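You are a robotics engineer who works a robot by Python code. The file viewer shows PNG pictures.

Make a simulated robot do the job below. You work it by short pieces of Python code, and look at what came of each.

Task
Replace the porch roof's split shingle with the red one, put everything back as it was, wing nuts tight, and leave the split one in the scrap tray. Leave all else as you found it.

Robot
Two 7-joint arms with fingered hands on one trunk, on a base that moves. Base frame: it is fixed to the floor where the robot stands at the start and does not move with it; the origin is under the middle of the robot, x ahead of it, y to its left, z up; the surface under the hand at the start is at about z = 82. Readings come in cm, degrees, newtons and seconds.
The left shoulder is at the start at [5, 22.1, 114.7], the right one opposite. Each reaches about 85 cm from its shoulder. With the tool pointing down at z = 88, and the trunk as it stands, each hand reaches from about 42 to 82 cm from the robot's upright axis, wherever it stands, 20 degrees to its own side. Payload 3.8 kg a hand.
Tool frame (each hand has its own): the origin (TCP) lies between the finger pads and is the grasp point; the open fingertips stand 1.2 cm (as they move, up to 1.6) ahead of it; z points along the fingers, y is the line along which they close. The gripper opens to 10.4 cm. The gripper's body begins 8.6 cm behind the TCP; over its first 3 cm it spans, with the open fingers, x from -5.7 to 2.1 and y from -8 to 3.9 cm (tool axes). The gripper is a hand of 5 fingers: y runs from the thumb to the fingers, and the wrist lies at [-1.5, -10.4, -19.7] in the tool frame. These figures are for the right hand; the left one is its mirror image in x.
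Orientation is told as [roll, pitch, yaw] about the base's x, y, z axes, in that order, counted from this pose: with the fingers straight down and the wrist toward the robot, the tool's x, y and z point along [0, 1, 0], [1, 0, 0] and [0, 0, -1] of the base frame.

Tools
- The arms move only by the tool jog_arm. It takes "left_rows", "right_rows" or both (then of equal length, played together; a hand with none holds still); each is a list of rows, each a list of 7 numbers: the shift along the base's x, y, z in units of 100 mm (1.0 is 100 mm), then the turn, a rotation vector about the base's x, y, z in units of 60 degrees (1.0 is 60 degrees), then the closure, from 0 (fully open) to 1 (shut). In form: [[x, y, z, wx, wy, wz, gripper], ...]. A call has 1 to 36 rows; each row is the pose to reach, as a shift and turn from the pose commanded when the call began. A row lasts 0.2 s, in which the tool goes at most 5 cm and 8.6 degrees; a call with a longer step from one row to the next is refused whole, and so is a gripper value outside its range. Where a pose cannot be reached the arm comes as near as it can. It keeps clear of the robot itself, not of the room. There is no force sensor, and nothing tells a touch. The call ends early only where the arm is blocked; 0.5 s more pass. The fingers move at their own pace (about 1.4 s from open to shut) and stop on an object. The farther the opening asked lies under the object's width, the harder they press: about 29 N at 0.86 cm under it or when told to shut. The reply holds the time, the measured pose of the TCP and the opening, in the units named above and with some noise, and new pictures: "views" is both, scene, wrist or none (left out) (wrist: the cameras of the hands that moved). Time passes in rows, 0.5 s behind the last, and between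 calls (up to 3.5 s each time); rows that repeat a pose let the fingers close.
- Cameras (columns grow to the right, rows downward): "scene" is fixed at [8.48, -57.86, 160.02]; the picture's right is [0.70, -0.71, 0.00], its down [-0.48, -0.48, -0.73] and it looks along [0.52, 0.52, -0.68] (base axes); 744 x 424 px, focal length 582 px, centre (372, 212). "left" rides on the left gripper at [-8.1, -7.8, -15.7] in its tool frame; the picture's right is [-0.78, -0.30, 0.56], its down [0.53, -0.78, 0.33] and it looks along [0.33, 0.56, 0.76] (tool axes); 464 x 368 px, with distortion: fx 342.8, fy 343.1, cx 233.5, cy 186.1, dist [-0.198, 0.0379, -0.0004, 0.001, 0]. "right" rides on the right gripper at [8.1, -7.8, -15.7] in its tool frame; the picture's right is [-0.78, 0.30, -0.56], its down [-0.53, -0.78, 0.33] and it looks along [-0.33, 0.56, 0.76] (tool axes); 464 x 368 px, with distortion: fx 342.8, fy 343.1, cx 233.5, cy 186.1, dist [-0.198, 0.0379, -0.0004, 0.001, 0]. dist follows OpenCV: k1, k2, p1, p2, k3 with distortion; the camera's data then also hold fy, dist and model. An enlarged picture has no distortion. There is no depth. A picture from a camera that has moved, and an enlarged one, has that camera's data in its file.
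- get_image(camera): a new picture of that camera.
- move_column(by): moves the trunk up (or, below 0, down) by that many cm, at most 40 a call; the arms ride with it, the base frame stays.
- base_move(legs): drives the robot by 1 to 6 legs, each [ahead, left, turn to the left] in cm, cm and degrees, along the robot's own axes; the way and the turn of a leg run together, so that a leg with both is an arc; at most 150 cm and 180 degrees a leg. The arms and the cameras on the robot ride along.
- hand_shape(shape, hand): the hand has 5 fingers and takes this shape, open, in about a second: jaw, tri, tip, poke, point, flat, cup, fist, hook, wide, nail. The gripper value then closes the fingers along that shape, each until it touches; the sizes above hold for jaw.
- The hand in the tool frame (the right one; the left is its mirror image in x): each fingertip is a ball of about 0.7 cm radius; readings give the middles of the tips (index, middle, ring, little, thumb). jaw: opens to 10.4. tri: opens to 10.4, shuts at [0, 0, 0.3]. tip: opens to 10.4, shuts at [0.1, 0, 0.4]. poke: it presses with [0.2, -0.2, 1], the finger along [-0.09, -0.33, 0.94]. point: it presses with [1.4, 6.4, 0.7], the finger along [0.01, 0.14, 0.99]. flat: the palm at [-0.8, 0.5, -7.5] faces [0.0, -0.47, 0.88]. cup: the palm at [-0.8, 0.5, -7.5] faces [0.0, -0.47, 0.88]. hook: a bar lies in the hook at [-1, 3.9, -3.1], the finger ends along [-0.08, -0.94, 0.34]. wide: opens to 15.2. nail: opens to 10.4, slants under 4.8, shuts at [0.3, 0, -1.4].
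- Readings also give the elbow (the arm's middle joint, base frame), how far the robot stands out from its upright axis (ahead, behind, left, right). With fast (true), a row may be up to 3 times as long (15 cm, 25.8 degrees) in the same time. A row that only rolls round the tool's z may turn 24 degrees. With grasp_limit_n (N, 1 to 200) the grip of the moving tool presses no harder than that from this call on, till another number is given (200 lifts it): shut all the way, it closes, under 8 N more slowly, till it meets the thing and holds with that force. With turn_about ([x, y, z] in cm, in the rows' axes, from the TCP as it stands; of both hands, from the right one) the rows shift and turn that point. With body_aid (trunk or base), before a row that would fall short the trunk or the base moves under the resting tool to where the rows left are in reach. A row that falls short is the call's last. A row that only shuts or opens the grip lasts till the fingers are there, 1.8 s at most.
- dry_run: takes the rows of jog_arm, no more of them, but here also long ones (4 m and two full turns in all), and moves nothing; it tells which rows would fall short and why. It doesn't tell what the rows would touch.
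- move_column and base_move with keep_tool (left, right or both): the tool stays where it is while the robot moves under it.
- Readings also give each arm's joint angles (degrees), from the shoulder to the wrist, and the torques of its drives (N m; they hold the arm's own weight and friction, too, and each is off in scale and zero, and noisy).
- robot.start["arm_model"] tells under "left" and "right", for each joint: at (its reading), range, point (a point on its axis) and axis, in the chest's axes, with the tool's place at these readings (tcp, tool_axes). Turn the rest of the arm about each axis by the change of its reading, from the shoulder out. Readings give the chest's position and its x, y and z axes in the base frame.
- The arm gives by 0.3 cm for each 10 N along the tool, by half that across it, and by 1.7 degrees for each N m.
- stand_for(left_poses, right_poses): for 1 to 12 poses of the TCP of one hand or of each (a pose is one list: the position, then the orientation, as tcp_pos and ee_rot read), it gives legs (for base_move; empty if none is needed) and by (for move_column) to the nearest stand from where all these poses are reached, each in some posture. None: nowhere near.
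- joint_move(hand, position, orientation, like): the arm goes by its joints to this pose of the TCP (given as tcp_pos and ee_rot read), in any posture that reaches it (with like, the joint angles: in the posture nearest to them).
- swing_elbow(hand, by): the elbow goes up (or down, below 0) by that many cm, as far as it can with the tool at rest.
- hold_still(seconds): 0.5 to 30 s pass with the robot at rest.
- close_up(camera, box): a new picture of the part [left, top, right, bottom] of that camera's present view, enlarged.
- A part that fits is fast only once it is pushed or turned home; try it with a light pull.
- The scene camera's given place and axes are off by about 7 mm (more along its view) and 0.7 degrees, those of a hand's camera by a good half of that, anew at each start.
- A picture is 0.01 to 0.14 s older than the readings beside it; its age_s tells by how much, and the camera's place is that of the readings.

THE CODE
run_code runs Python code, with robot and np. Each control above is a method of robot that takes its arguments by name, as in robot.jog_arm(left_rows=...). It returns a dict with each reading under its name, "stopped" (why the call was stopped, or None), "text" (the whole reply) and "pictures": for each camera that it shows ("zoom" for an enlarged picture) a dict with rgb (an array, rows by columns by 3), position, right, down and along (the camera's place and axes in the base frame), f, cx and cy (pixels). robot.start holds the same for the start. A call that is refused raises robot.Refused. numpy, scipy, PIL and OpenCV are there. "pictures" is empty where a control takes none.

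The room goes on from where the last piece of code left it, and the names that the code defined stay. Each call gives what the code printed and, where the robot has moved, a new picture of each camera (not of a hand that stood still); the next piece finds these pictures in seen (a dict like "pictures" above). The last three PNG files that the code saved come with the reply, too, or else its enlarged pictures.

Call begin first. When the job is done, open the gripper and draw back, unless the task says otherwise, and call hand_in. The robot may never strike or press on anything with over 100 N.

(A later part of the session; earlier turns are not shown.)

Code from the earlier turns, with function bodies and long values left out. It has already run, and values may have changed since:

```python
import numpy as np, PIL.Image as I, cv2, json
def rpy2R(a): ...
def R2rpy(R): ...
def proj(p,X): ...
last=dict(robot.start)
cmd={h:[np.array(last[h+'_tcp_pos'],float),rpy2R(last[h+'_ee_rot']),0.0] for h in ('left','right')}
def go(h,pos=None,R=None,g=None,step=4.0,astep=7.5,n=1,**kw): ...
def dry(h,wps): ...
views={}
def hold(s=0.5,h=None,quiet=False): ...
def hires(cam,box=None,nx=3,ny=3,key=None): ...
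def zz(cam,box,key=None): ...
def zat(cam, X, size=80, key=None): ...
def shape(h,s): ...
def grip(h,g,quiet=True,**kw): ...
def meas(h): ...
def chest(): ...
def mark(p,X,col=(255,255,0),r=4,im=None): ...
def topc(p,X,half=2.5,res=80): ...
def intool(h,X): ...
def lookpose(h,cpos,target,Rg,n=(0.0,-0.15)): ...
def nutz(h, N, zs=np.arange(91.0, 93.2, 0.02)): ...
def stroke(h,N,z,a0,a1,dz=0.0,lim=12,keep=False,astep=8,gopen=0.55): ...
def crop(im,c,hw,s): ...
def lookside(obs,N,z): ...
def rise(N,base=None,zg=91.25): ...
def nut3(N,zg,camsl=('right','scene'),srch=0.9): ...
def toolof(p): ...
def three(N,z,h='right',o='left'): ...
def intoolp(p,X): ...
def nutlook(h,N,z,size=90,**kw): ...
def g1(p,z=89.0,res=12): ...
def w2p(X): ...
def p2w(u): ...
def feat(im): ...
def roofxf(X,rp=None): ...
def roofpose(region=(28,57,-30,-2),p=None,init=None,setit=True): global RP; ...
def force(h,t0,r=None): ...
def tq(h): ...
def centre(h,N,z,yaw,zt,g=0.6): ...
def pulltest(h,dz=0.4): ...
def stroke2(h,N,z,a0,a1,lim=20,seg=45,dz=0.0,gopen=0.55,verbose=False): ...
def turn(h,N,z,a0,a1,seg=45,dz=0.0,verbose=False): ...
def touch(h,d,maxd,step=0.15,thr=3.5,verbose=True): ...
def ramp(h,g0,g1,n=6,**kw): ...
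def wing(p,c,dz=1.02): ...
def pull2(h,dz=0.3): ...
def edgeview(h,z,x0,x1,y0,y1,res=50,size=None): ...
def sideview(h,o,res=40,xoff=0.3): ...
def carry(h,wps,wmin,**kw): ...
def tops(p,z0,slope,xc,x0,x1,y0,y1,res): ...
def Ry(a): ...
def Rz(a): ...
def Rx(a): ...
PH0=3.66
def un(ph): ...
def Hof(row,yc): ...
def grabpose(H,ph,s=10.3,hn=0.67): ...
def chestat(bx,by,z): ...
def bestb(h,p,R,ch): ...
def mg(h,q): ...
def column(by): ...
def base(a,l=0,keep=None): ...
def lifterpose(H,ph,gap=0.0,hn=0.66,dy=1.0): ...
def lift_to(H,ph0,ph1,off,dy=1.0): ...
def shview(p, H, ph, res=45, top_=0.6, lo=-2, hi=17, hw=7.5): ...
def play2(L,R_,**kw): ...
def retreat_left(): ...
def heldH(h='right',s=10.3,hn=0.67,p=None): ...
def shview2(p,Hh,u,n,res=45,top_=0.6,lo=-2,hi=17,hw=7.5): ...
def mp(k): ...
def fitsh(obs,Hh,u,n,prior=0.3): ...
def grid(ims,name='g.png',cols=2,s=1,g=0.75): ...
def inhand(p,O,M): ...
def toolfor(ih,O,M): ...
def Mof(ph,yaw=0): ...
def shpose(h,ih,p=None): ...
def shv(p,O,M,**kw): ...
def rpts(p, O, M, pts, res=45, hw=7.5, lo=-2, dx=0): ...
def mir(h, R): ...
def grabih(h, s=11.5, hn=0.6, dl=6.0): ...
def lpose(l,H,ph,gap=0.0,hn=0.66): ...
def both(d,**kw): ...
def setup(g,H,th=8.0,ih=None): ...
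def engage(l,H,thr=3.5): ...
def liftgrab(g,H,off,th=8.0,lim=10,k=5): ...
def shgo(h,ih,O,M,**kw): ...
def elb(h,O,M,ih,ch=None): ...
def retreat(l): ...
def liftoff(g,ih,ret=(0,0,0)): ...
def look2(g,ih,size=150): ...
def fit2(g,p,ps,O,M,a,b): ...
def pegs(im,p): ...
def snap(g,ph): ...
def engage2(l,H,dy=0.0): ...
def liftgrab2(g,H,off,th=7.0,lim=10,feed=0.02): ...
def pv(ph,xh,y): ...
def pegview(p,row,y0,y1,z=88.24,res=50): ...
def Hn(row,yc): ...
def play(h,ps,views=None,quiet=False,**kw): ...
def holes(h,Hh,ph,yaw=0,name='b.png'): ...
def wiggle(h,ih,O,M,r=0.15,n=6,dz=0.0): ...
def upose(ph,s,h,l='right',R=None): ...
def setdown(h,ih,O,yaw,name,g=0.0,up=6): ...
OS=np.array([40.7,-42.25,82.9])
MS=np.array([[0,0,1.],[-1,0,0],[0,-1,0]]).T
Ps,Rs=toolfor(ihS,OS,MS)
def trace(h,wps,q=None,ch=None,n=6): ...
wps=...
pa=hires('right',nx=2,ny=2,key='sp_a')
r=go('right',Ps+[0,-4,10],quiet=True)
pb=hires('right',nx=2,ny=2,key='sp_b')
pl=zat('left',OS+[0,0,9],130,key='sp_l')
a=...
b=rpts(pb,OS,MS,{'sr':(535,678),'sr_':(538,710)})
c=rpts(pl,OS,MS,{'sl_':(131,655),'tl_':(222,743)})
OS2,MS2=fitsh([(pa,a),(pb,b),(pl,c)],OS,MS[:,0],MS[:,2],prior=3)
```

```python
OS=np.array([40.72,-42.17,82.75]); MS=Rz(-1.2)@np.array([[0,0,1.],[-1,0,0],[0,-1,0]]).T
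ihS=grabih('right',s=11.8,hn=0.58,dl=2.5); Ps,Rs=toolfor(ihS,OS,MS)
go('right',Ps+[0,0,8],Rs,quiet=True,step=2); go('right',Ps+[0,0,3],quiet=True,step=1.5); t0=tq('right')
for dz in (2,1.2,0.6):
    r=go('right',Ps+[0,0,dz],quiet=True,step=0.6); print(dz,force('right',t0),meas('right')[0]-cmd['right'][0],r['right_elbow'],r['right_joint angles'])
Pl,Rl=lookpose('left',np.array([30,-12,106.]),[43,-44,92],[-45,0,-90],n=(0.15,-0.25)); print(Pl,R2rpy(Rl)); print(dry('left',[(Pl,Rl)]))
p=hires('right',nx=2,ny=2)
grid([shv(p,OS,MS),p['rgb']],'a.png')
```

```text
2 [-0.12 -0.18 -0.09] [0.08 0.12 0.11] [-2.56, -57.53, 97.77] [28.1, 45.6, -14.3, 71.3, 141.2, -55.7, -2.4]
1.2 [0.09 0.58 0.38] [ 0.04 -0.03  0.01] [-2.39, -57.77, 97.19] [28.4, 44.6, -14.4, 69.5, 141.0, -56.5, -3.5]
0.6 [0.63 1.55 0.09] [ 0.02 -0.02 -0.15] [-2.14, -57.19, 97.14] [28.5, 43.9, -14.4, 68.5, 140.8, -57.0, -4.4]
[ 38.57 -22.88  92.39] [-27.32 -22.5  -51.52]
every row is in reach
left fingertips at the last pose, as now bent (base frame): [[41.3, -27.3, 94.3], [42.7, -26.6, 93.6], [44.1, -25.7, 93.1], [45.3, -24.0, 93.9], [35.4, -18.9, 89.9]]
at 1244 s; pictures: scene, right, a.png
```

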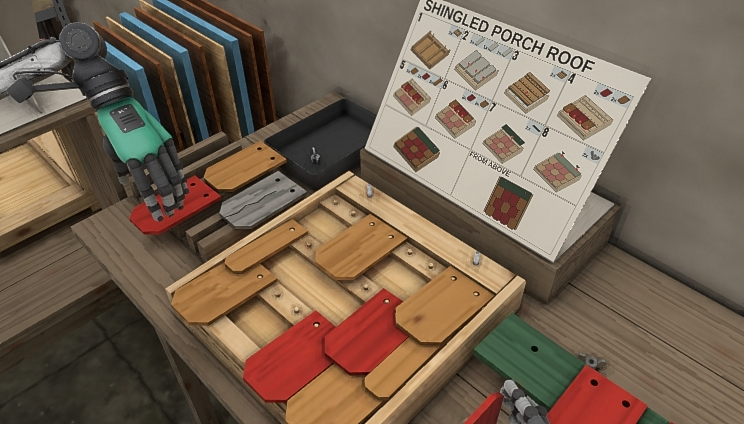

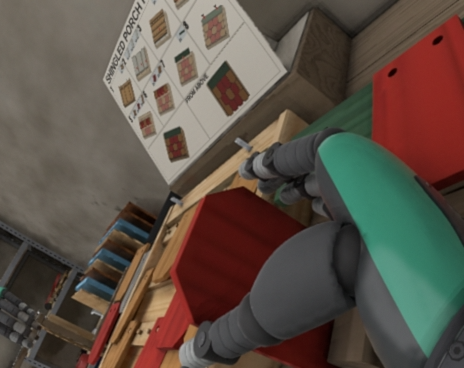

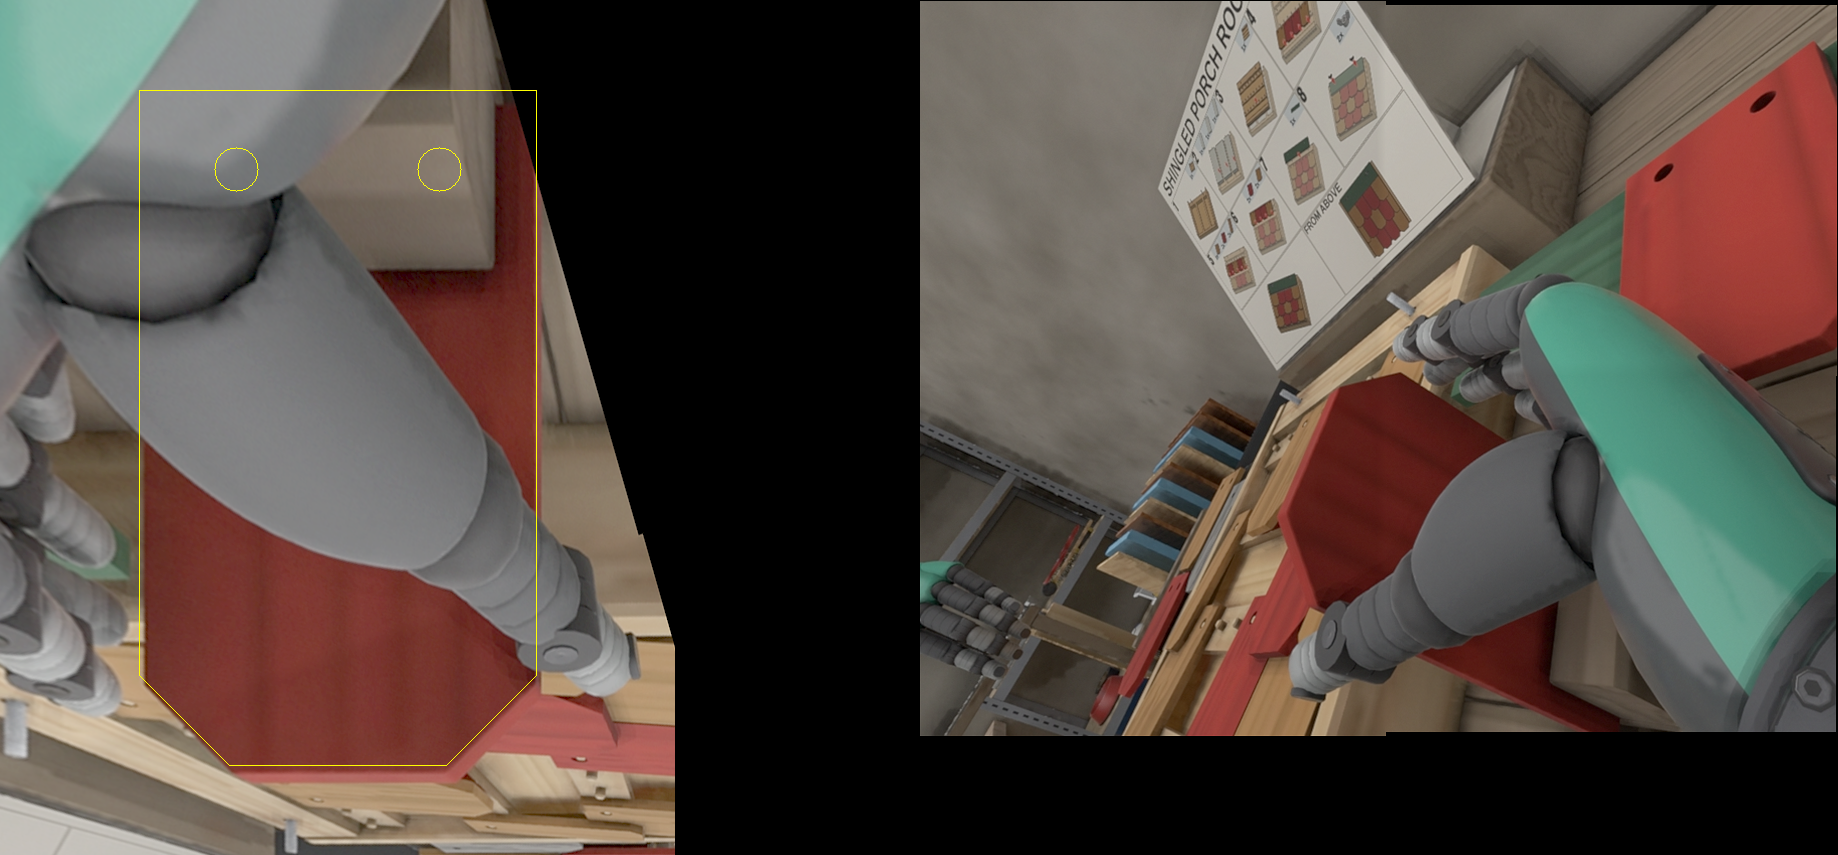

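```python
Pl,Rl=lookpose('left',np.array([36,2,113.]),[44,-44,92],[-45,0,-90],n=(0.1,-0.2)); print(Pl,R2rpy(Rl))
print(dry('left',[(Pl,Rl)]))
if Pl[2]>98:
    go('left',Pl,Rl,quiet=True); hold(0.5,quiet=True); print(last['left_elbow'])
    pl=zat('left',[44,-45,92],110); ps=zz('scene',[460,360,572,424])
    im=mark(pl,[meas('right')[0]+meas('right')[1]@np.array(t) for t in last['right_fingertips']])
    grid([im,ps['rgb']],'a.png',s=1.3,g=0.6)
```

```text
[ 40.53 -10.8   99.11] [-33.24 -20.93 -62.46]
every row is in reach
left fingertips at the last pose, as now bent (base frame): [[42.4, -15.6, 100.9], [43.8, -15.4, 100.1], [45.3, -14.8, 99.4], [47.0, -13.4, 100.1], [38.1, -6.3, 96.7]]
[12.7, 18.64, 109.1]
at 1246 s; pictures: scene, left, a.png
```

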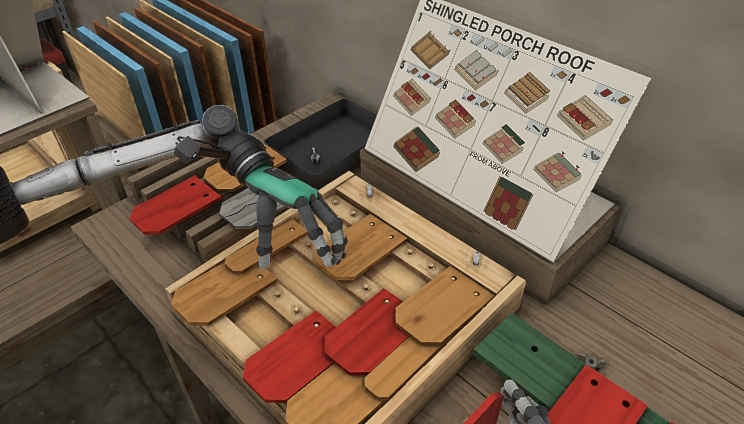

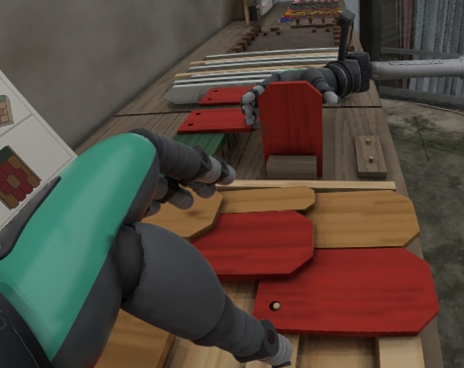

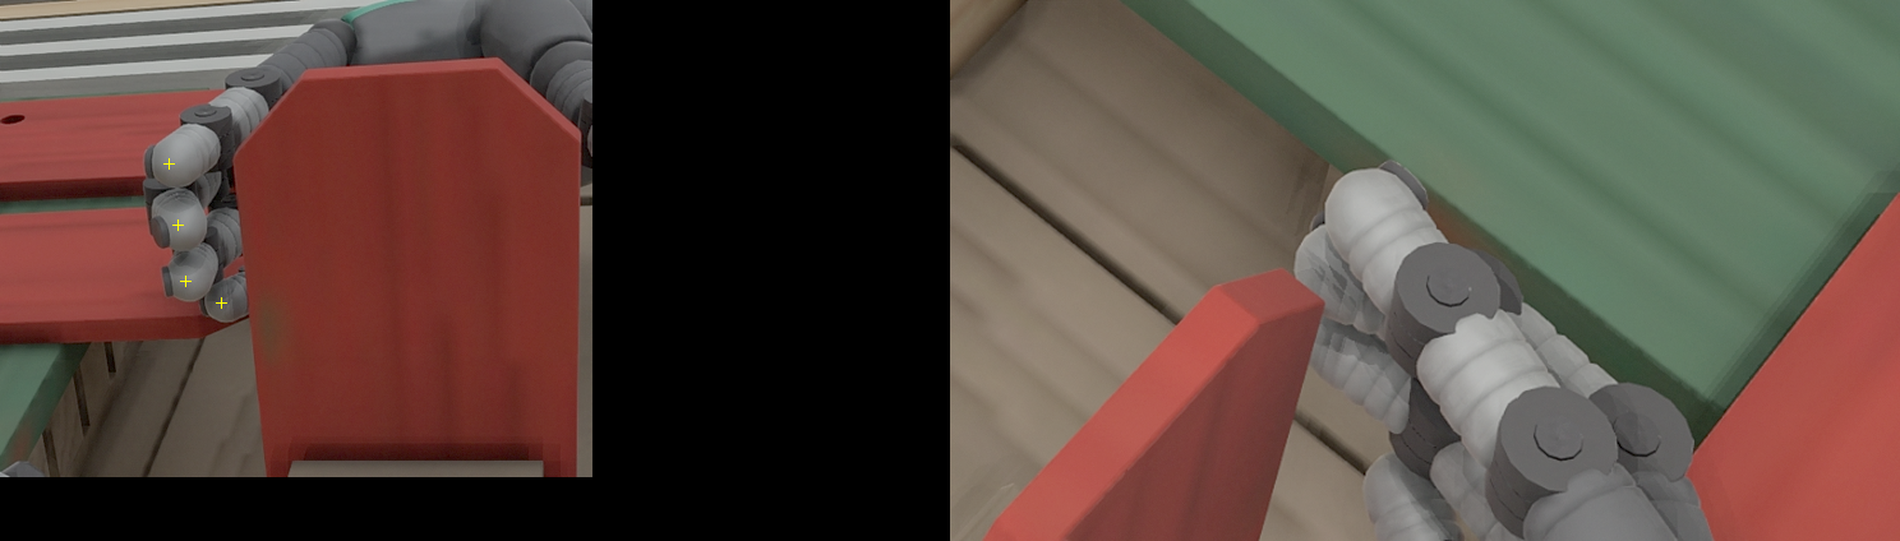

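```python
def patch(p,X,w=60): 
    u,v=np.round(proj(p,X)[0]).astype(int); return u,v
ref=zat('left',[50,-48,89],110); ims=[ref['rgb']]
grip('right',0.05); t0=tq('right')
for dz in (0.3,0.0,-0.2):
    r=go('right',Ps+[0,0,dz],quiet=True,step=0.3); print(dz,force('right',t0),meas('right')[0]-cmd['right'][0])
ims.append(zat('left',[50,-48,89],110)['rgb'])
r=play('right',[(cmd['right'][0],cmd['right'][1],1.0)]*6,quiet=True,grasp_limit_n=12); print(r['right_grip_width'],r['right_fingertips'])
ims.append(zat('left',[44,-45,92],110)['rgb'])
p=hires('right',nx=2,ny=2)
grid(ims+[shv(p,OS,MS)[250:]],'a.png',s=1.3)
```

```text
0.3 [-0.03  0.03  0.08] [ 0.07 -0.09 -0.01]
0.0 [ 0.19  0.29 -0.06] [-0.05 -0.02  0.1 ]
-0.2 [0.72 0.63 0.23] [ 0.02 -0.02  0.03]
8.25 [[0.58, 4.93, 0.51], [-1.09, 5.04, 0.48], [-2.86, 4.95, -0.03], [-4.22, 4.4, -1.3], [-0.06, -4.89, 0.3]]
at 1251 s; pictures: scene, right, a.png
```

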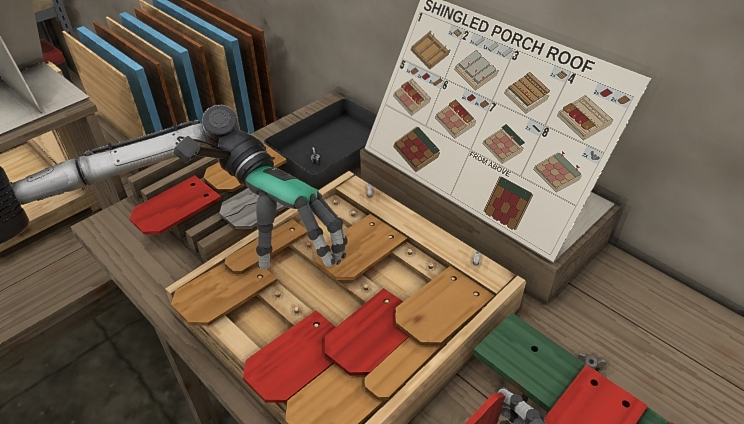

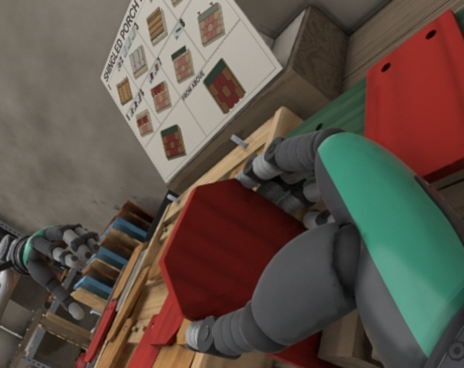

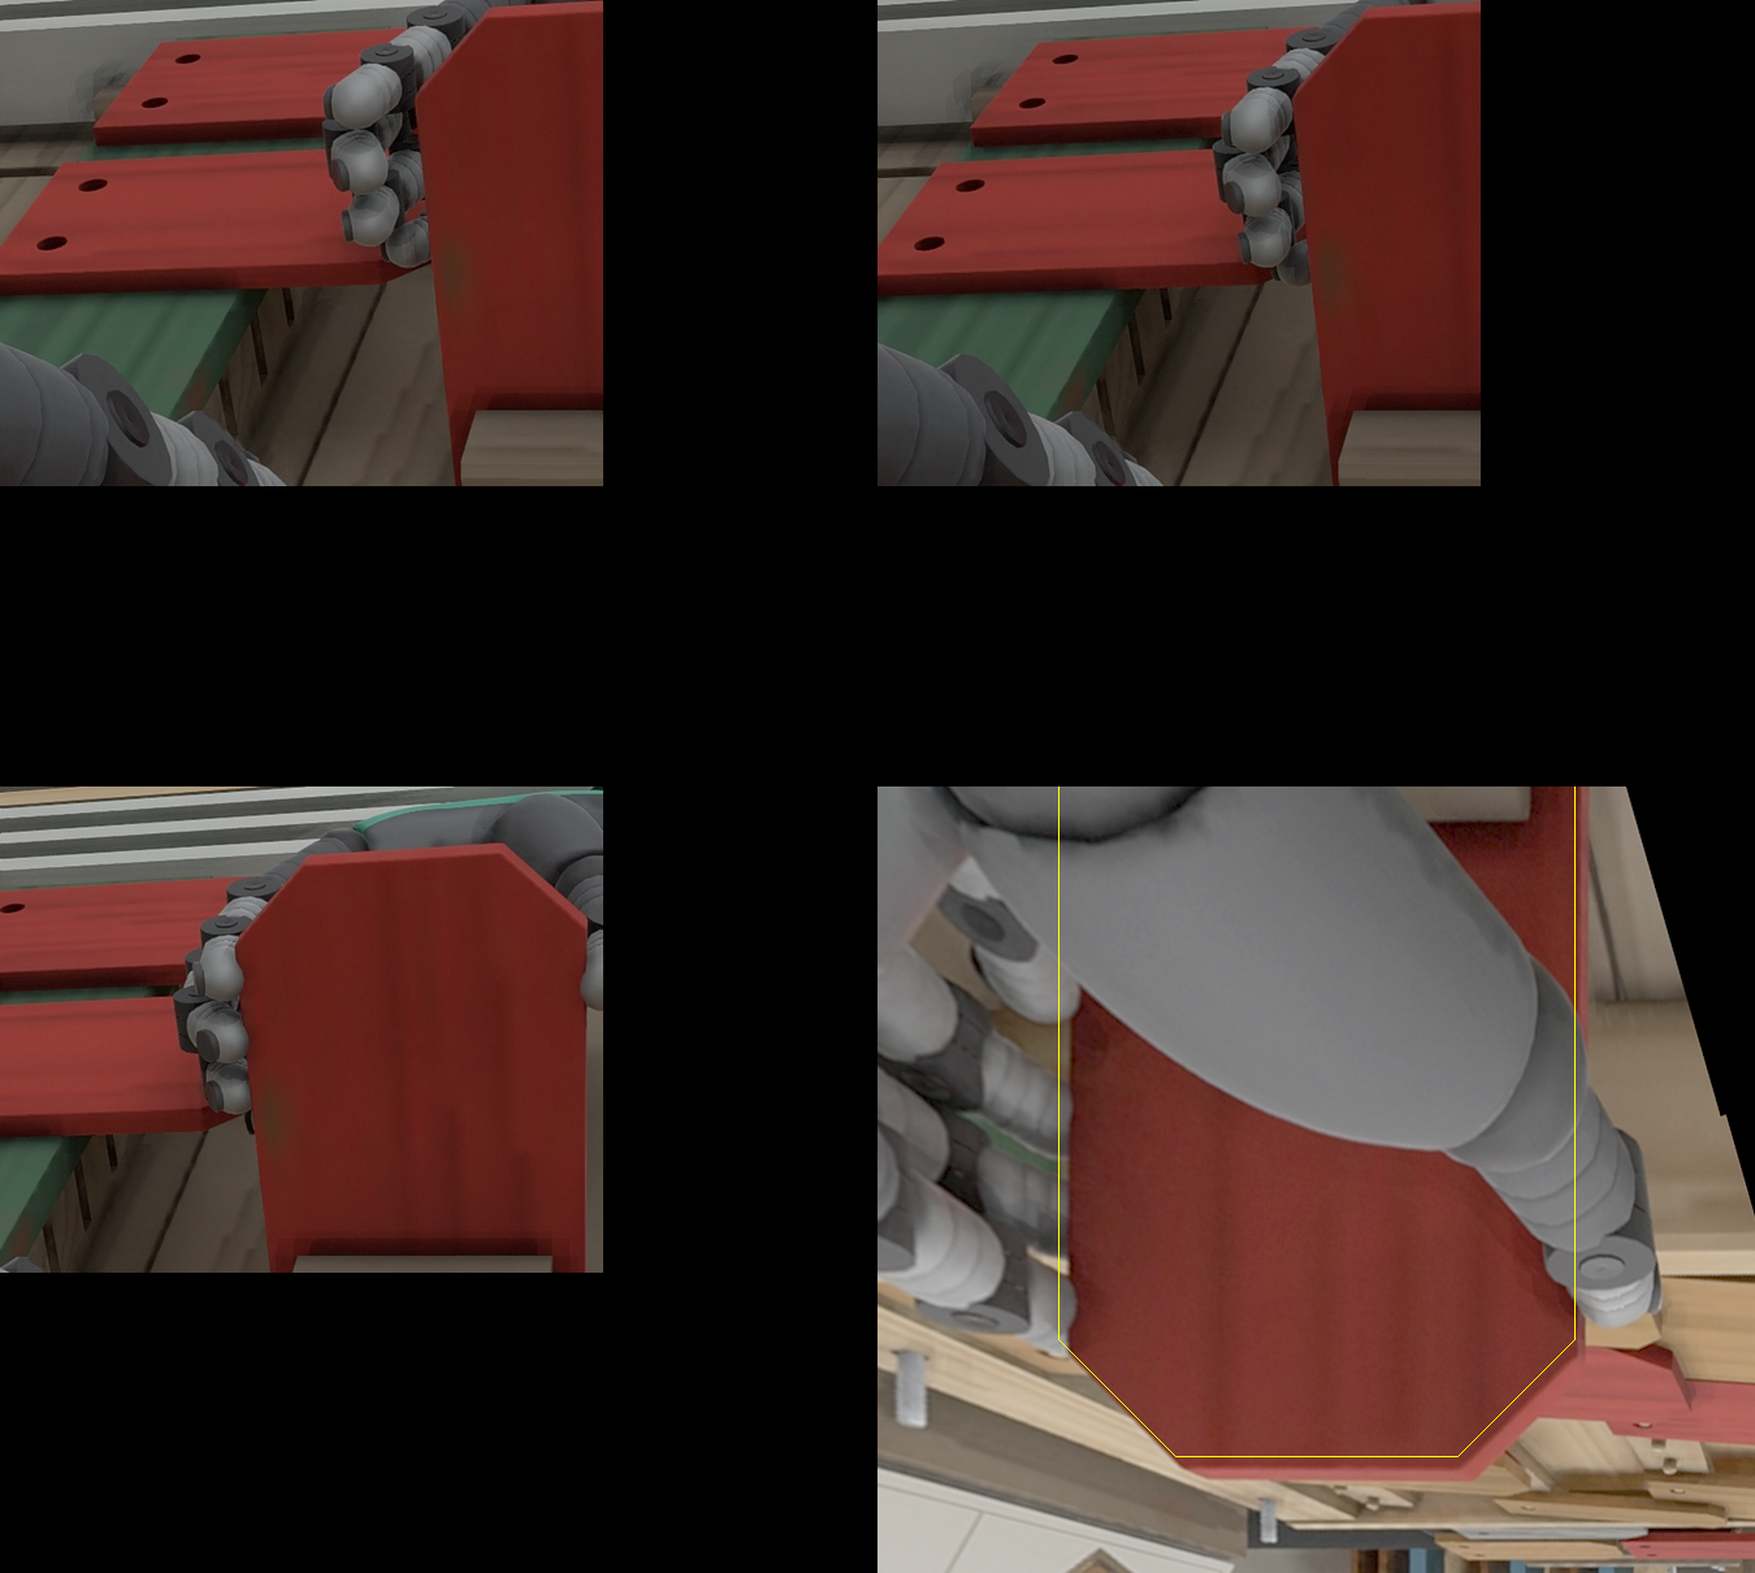

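```python
P0=cmd['right'][0].copy(); t0=tq('right')
go('right',P0+[0,0,1],step=0.4,quiet=True); print(force('right',t0),last['right_grip_width'])
go('right',P0+[0,0,6.5],step=1.0,quiet=True); hold(0.5,quiet=True); print(force('right',t0),last['right_grip_width'],last['right_joint angles'])
ihS=grabih('right',s=11.5,hn=0.58,dl=2.5)
p=hires('right',nx=2,ny=2); O,M=shpose('right',ihS,p); pl=zat('left',O+7.5*M[:,0],150)
grid([shv(p,O,M),shv(pl,O,M)],'a.png')
```

```text
[ 0.36 -0.14  1.2 ] 8.25
[ 0.29 -0.88  0.56] 8.39 [28.7, 48.5, -12.7, 76.7, 139.7, -53.5, 4.2]
at 1254 s; pictures: scene, right, a.png
```

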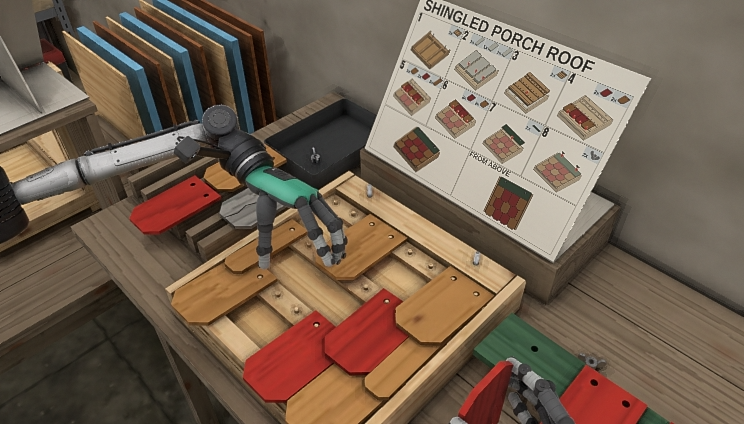

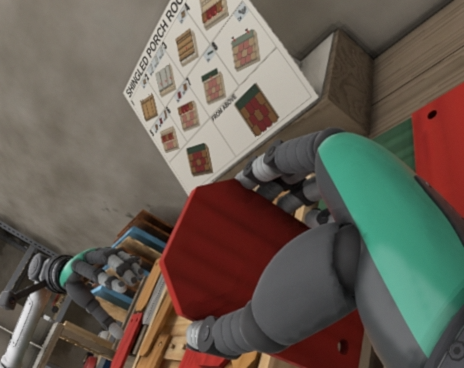

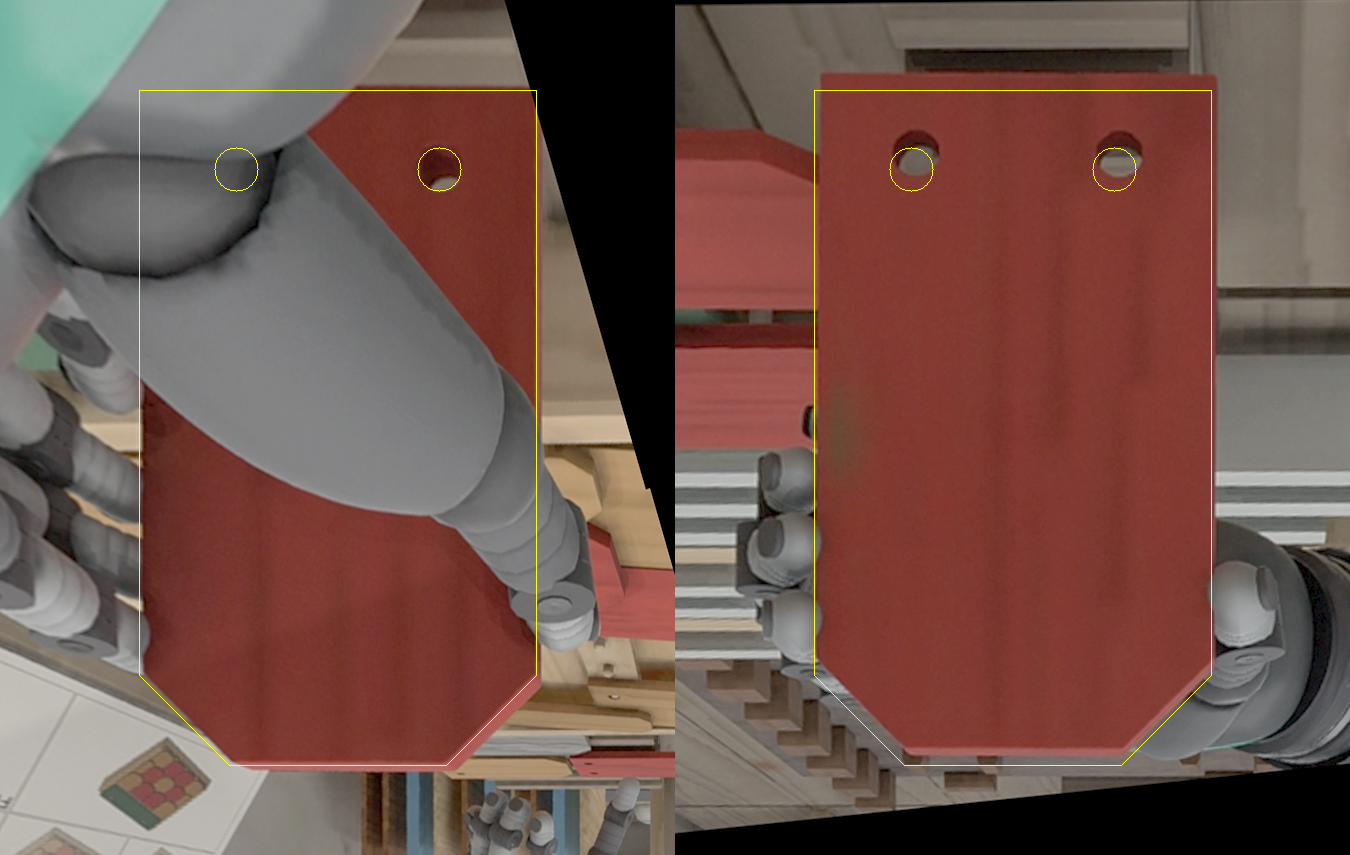

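```python
go('left',(32,14,103),rpy2R([-15,0,-90]),quiet=True)
H=np.array([41.42,-7.9,87.74])
wps=[((40.7,-41,106),Rs),((40.7,-39,106),rpy2R([65,0,0])),((40.7,-36,105),rpy2R([35,0,0])),((40.7,-32,104),rpy2R([0,-5,0])),((37,-25,102),rpy2R([3,-5,45])),toolfor(ihS,np.array([41.5,-12,97.]),Mof(8))]
print(dry('right',wps))
for w in wps:
    r=go('right',w[0],w[1],step=2.5,astep=5,quiet=True); print(r['right_grip_width'],r['right_joint angles'],r['right_elbow'])
    if r['stopped'] or r['right_grip_width']<8 or np.linalg.norm(meas('right')[0]-cmd['right'][0])>0.8: break
hold(0.5,quiet=True)
p,ps,O,M=look2('right',ihS)
```

```text
every row is in reach
right fingertips at the last pose, as now bent (base frame): [[29.6, -7.1, 98.9], [31.3, -7.0, 98.6], [33.0, -7.1, 98.7], [34.6, -7.5, 99.7], [30.3, -16.9, 98.9]]
8.34 [30.1, 51.9, -12.8, 84.3, 137.8, -48.7, 12.3] [-2.8, -60.32, 100.3]
8.34 [46.3, 62.4, -28.1, 91.2, 115.8, -49.1, 25.1] [-1.39, -62.87, 106.27]
8.33 [66.2, 60.8, -44.0, 99.9, 83.0, -61.0, 43.0] [2.26, -61.82, 109.54]
8.33 [80.8, 46.5, -58.9, 105.6, 50.2, -85.0, 50.2] [8.49, -57.06, 111.27]
8.41 [75.0, 46.4, -55.0, 102.9, 77.5, -69.0, 5.8] [8.0, -56.81, 109.45]
8.41 [78.5, 21.3, -60.0, 82.5, 97.3, -83.5, -29.8] [14.3, -45.47, 108.49]
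at 1268 s; pictures: scene, right, left, a.png
```

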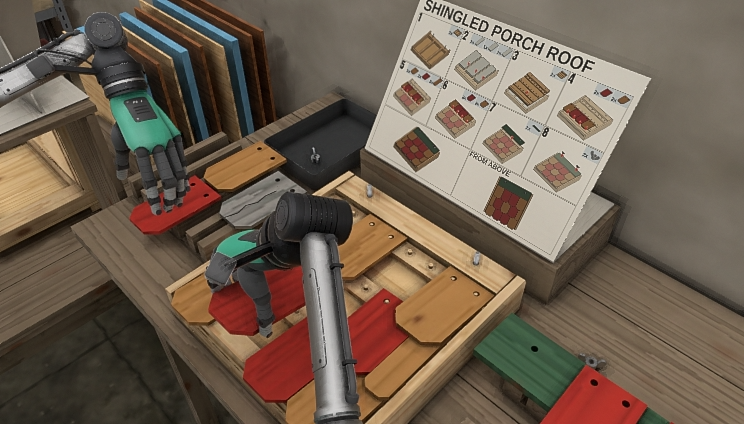

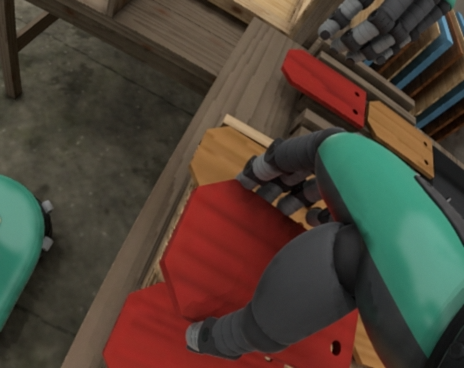

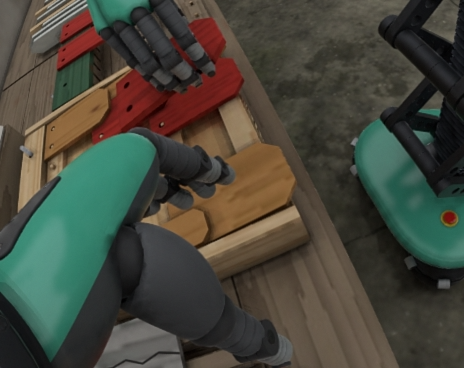

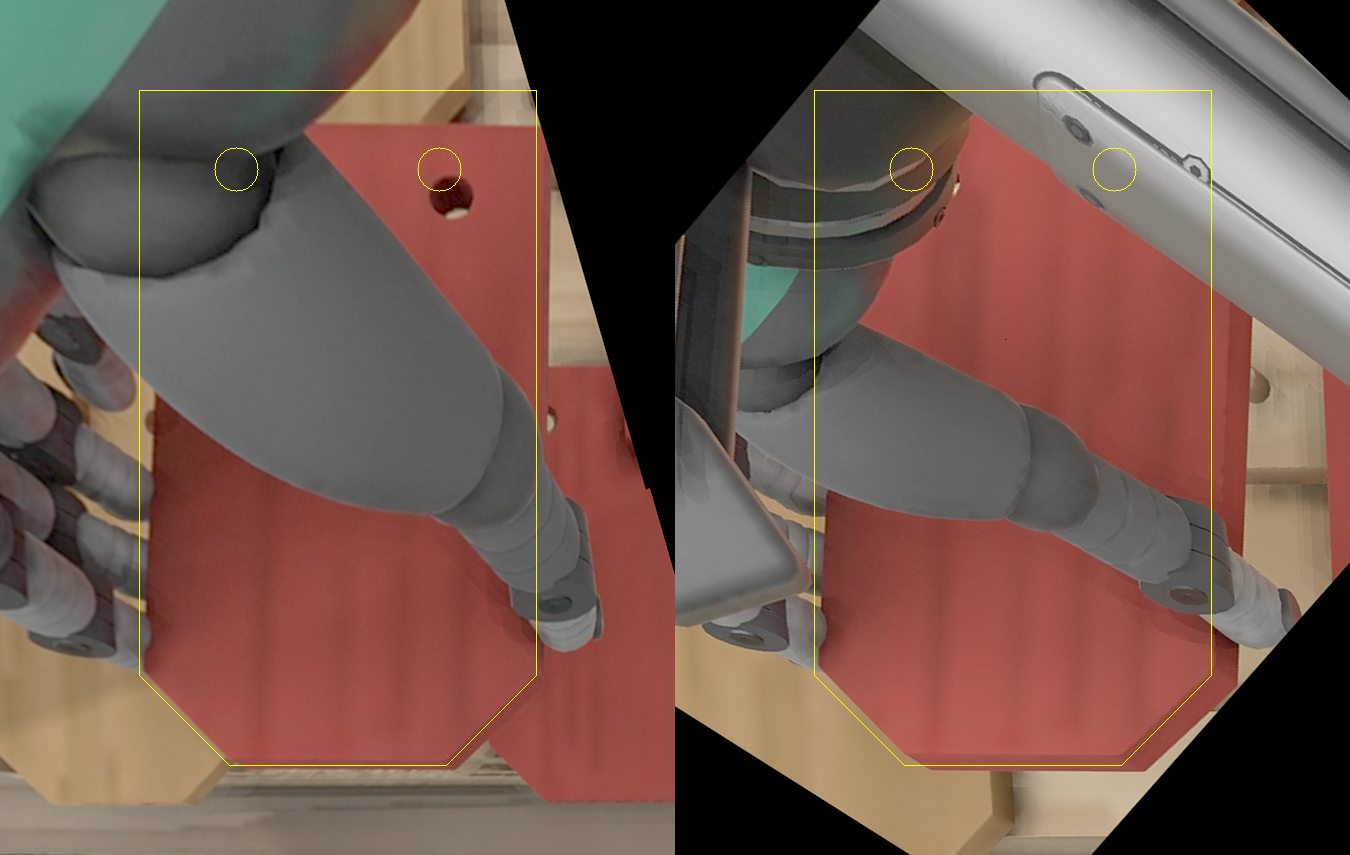

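```python
ihS=fit2('right',p,ps,O,M,{'or':(451,197),'tl':(230,762),'tr':(445,762),'sr':(535,673),'sl':(143,672)},{'tl':(906,755),'tr':(1121,756),'sl':(820,667)})
shgo('right',ihS,H+[0,0,4],Mof(11),step=2); shgo('right',ihS,H+[0,0,1.4],Mof(11),step=1); hold(0.7,quiet=True)
p=hires('right',nx=2,ny=2); O,M=shpose('right',ihS,p); print(O,last['right_grip_width'],meas('right')[0]-cmd['right'][0])
ps=zat('scene',O+7*M[:,0],150); pl=hires('left',nx=2,ny=2)
grid([shv(p,O,M),shv(ps,O,M),shv(pl,O,M)],'a.png',cols=2); grid([pegview(views['s_rack'],2,-30,6),pegview(ps,2,-30,6)],'b.png',cols=1)
```

```text
shift (to tail, right, up) [-0.12  0.01 -0.29] turn (roll, pitch+ = tail down, yaw) [-0.07 -2.97 -0.27] res [0.01 0.08 0.06 0.04 0.05 0.08 0.07 0.08]
O [ 41.45 -11.97  96.04] pitch 11.084364327447963 ih [-11.64  -0.05   0.88]
[41.4  -7.77 89.2 ] 8.41 [ 0.04  0.04 -0.12]
at 1271 s; pictures: scene, right, a.png, b.png
```

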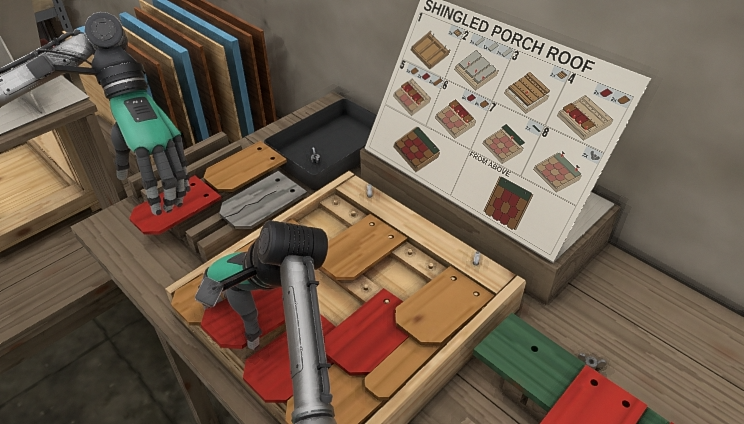

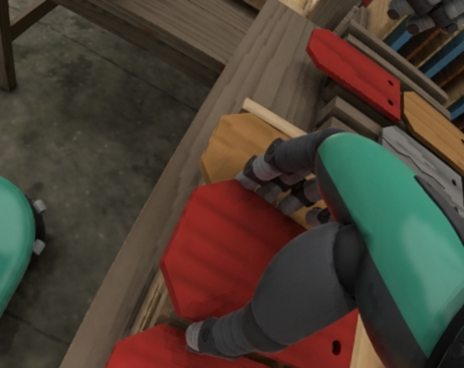

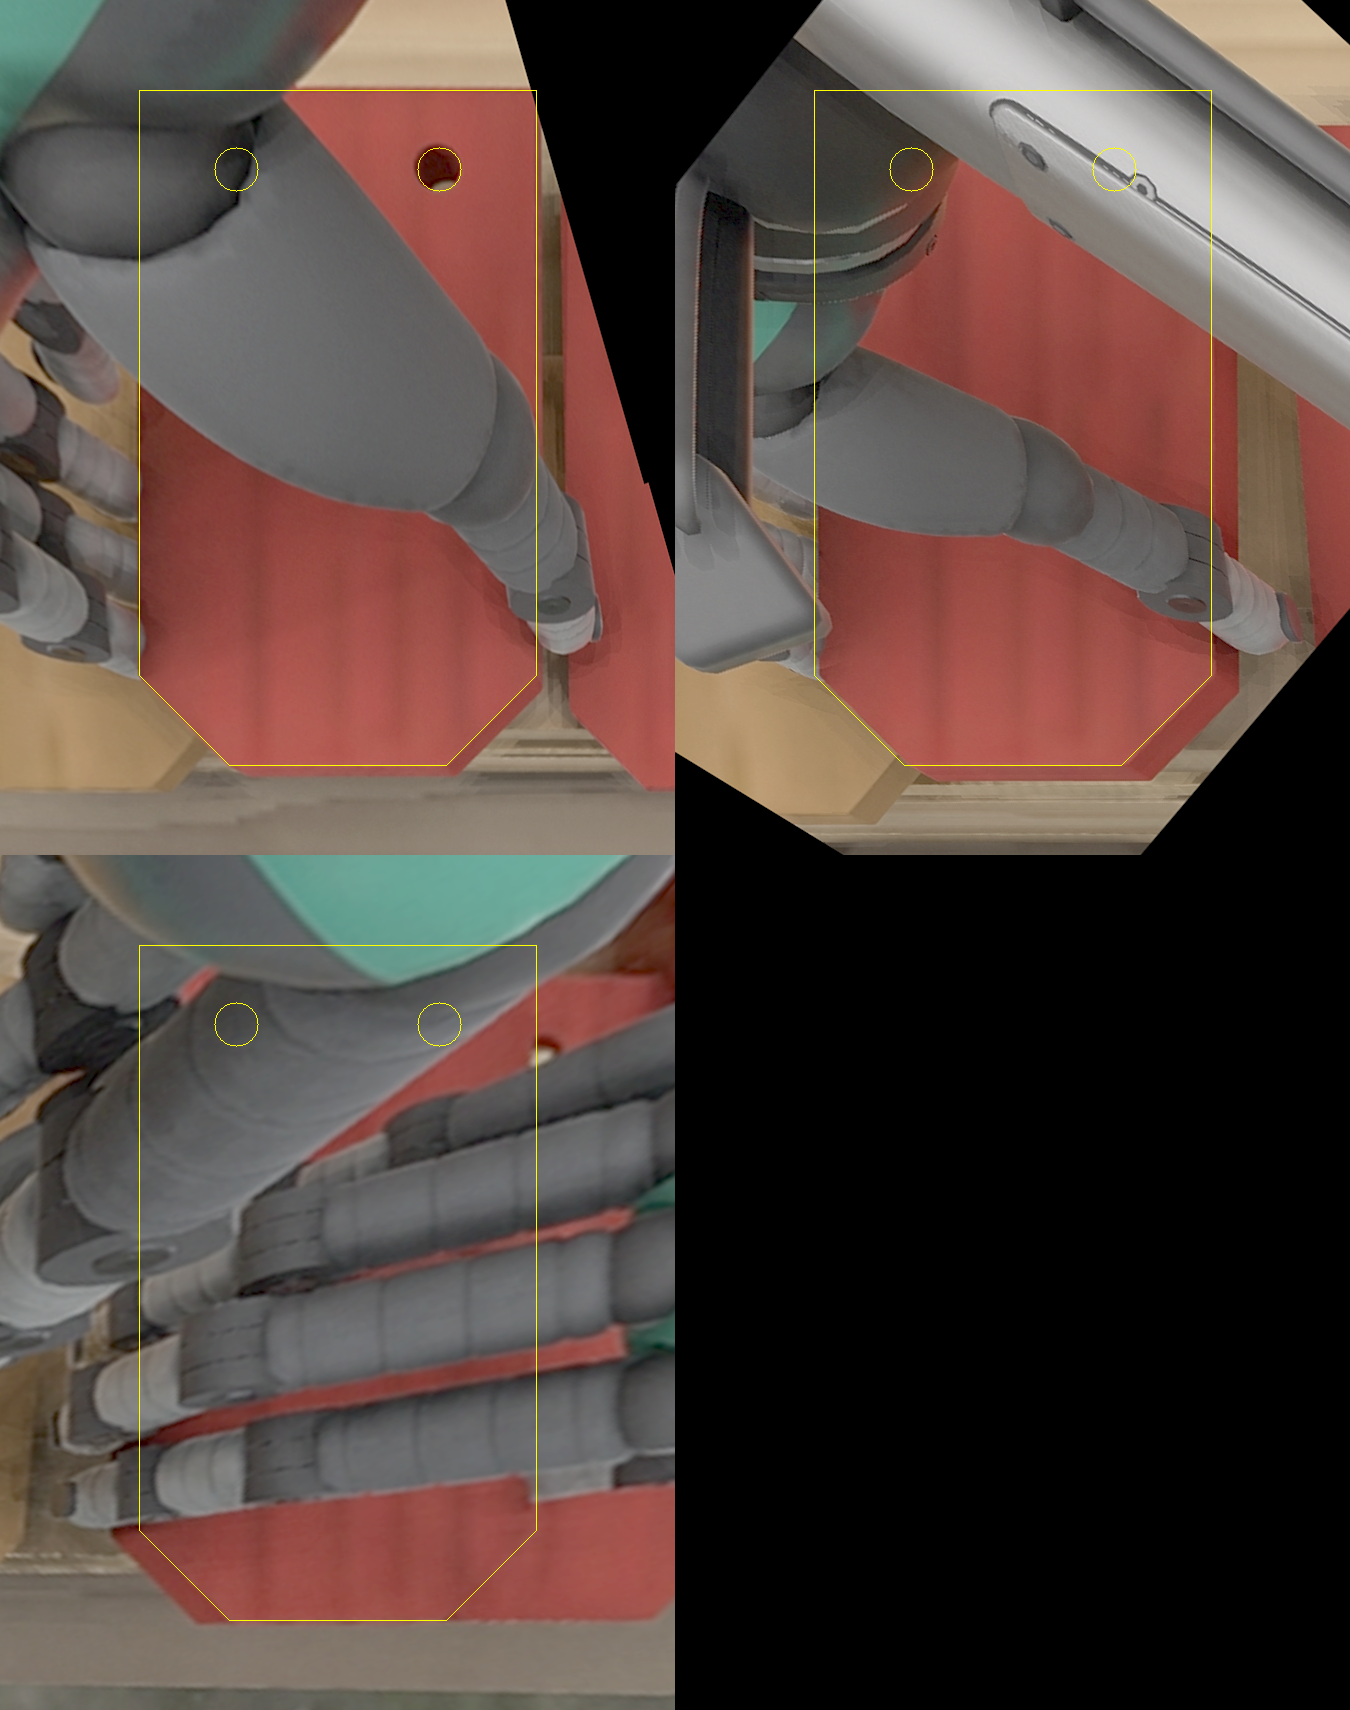

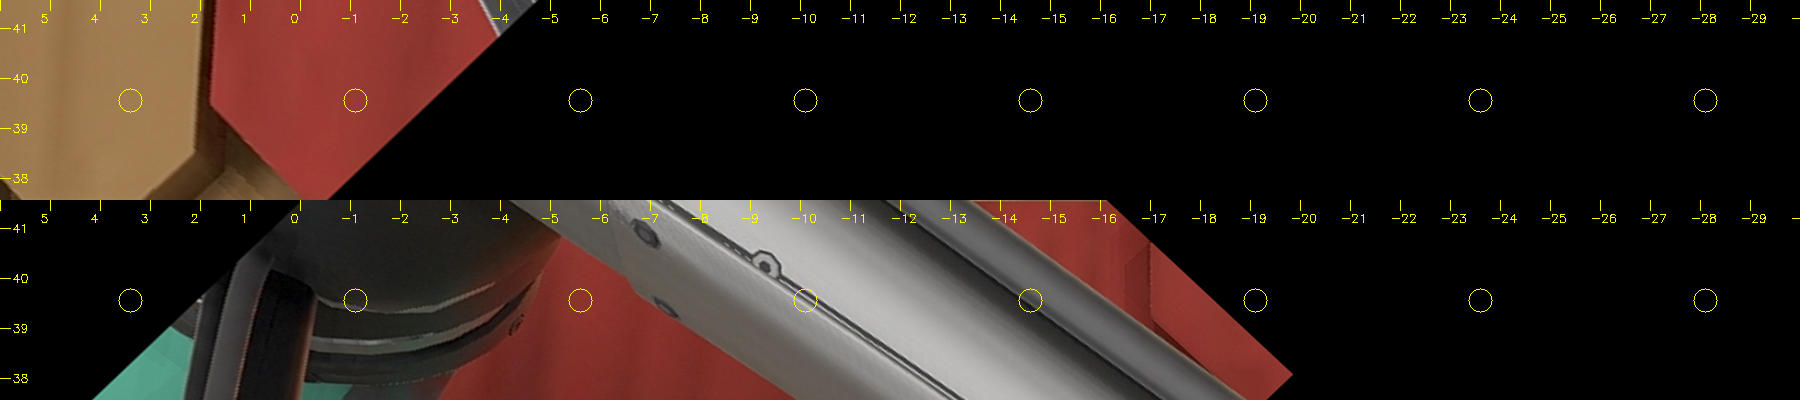

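```python
shgo('right',ihS,H+[0,0,0.75],Mof(11),step=0.4)
Pl,Rl=lookpose('left',np.array([43,19,112.]),[40,-5,88],[-15,0,-90],n=(0.25,-0.2)); print(Pl,R2rpy(Rl)); print(dry('left',[(Pl,Rl)]))
if Pl[2]>94 and Pl[1]>7:
    go('left',Pl+[0,2,3],Rl,quiet=True); go('left',Pl,Rl,quiet=True); print(last['left_elbow'])
hold(0.5,quiet=True)
p=hires('right',nx=2,ny=2); O,M=shpose('right',ihS,p); print(O)
pl=zat('left',H+[-2,2,0.5],130)
grid([shv(p,H,Mof(PH0)),shv(p,O,M),pl['rgb'],shv(pl,O,M)],'a.png',cols=2)
```

```text
[48.24  9.71 95.77] [-12.15  -6.9  -86.24]
left hand would fall short: row 1 (row 1: the arm is stretched; short by 7.5 cm and 3.0 degrees; no clear posture reaches the last pose from here; it does with the base 10.0 cm ahead and 0.0 to the left and the trunk moved by -15.0; with body_aid the robot looks for a place from which the rows are in reach)
left fingertips at the last pose, as now bent (base frame): [[48.0, 4.2, 96.0], [49.7, 4.2, 95.7], [51.4, 4.4, 95.6], [53.1, 4.9, 97.0], [47.9, 15.3, 94.7]]
WARN: far from command left [-7.4   1.59  1.74] elbow angle 10.6
WARN: far from command left [-7.54  1.34  1.61] elbow angle 30.6
[13.64, 19.42, 114.63]
[41.49 -7.87 88.36]
at 1274 s; pictures: scene, right, left, a.png
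```

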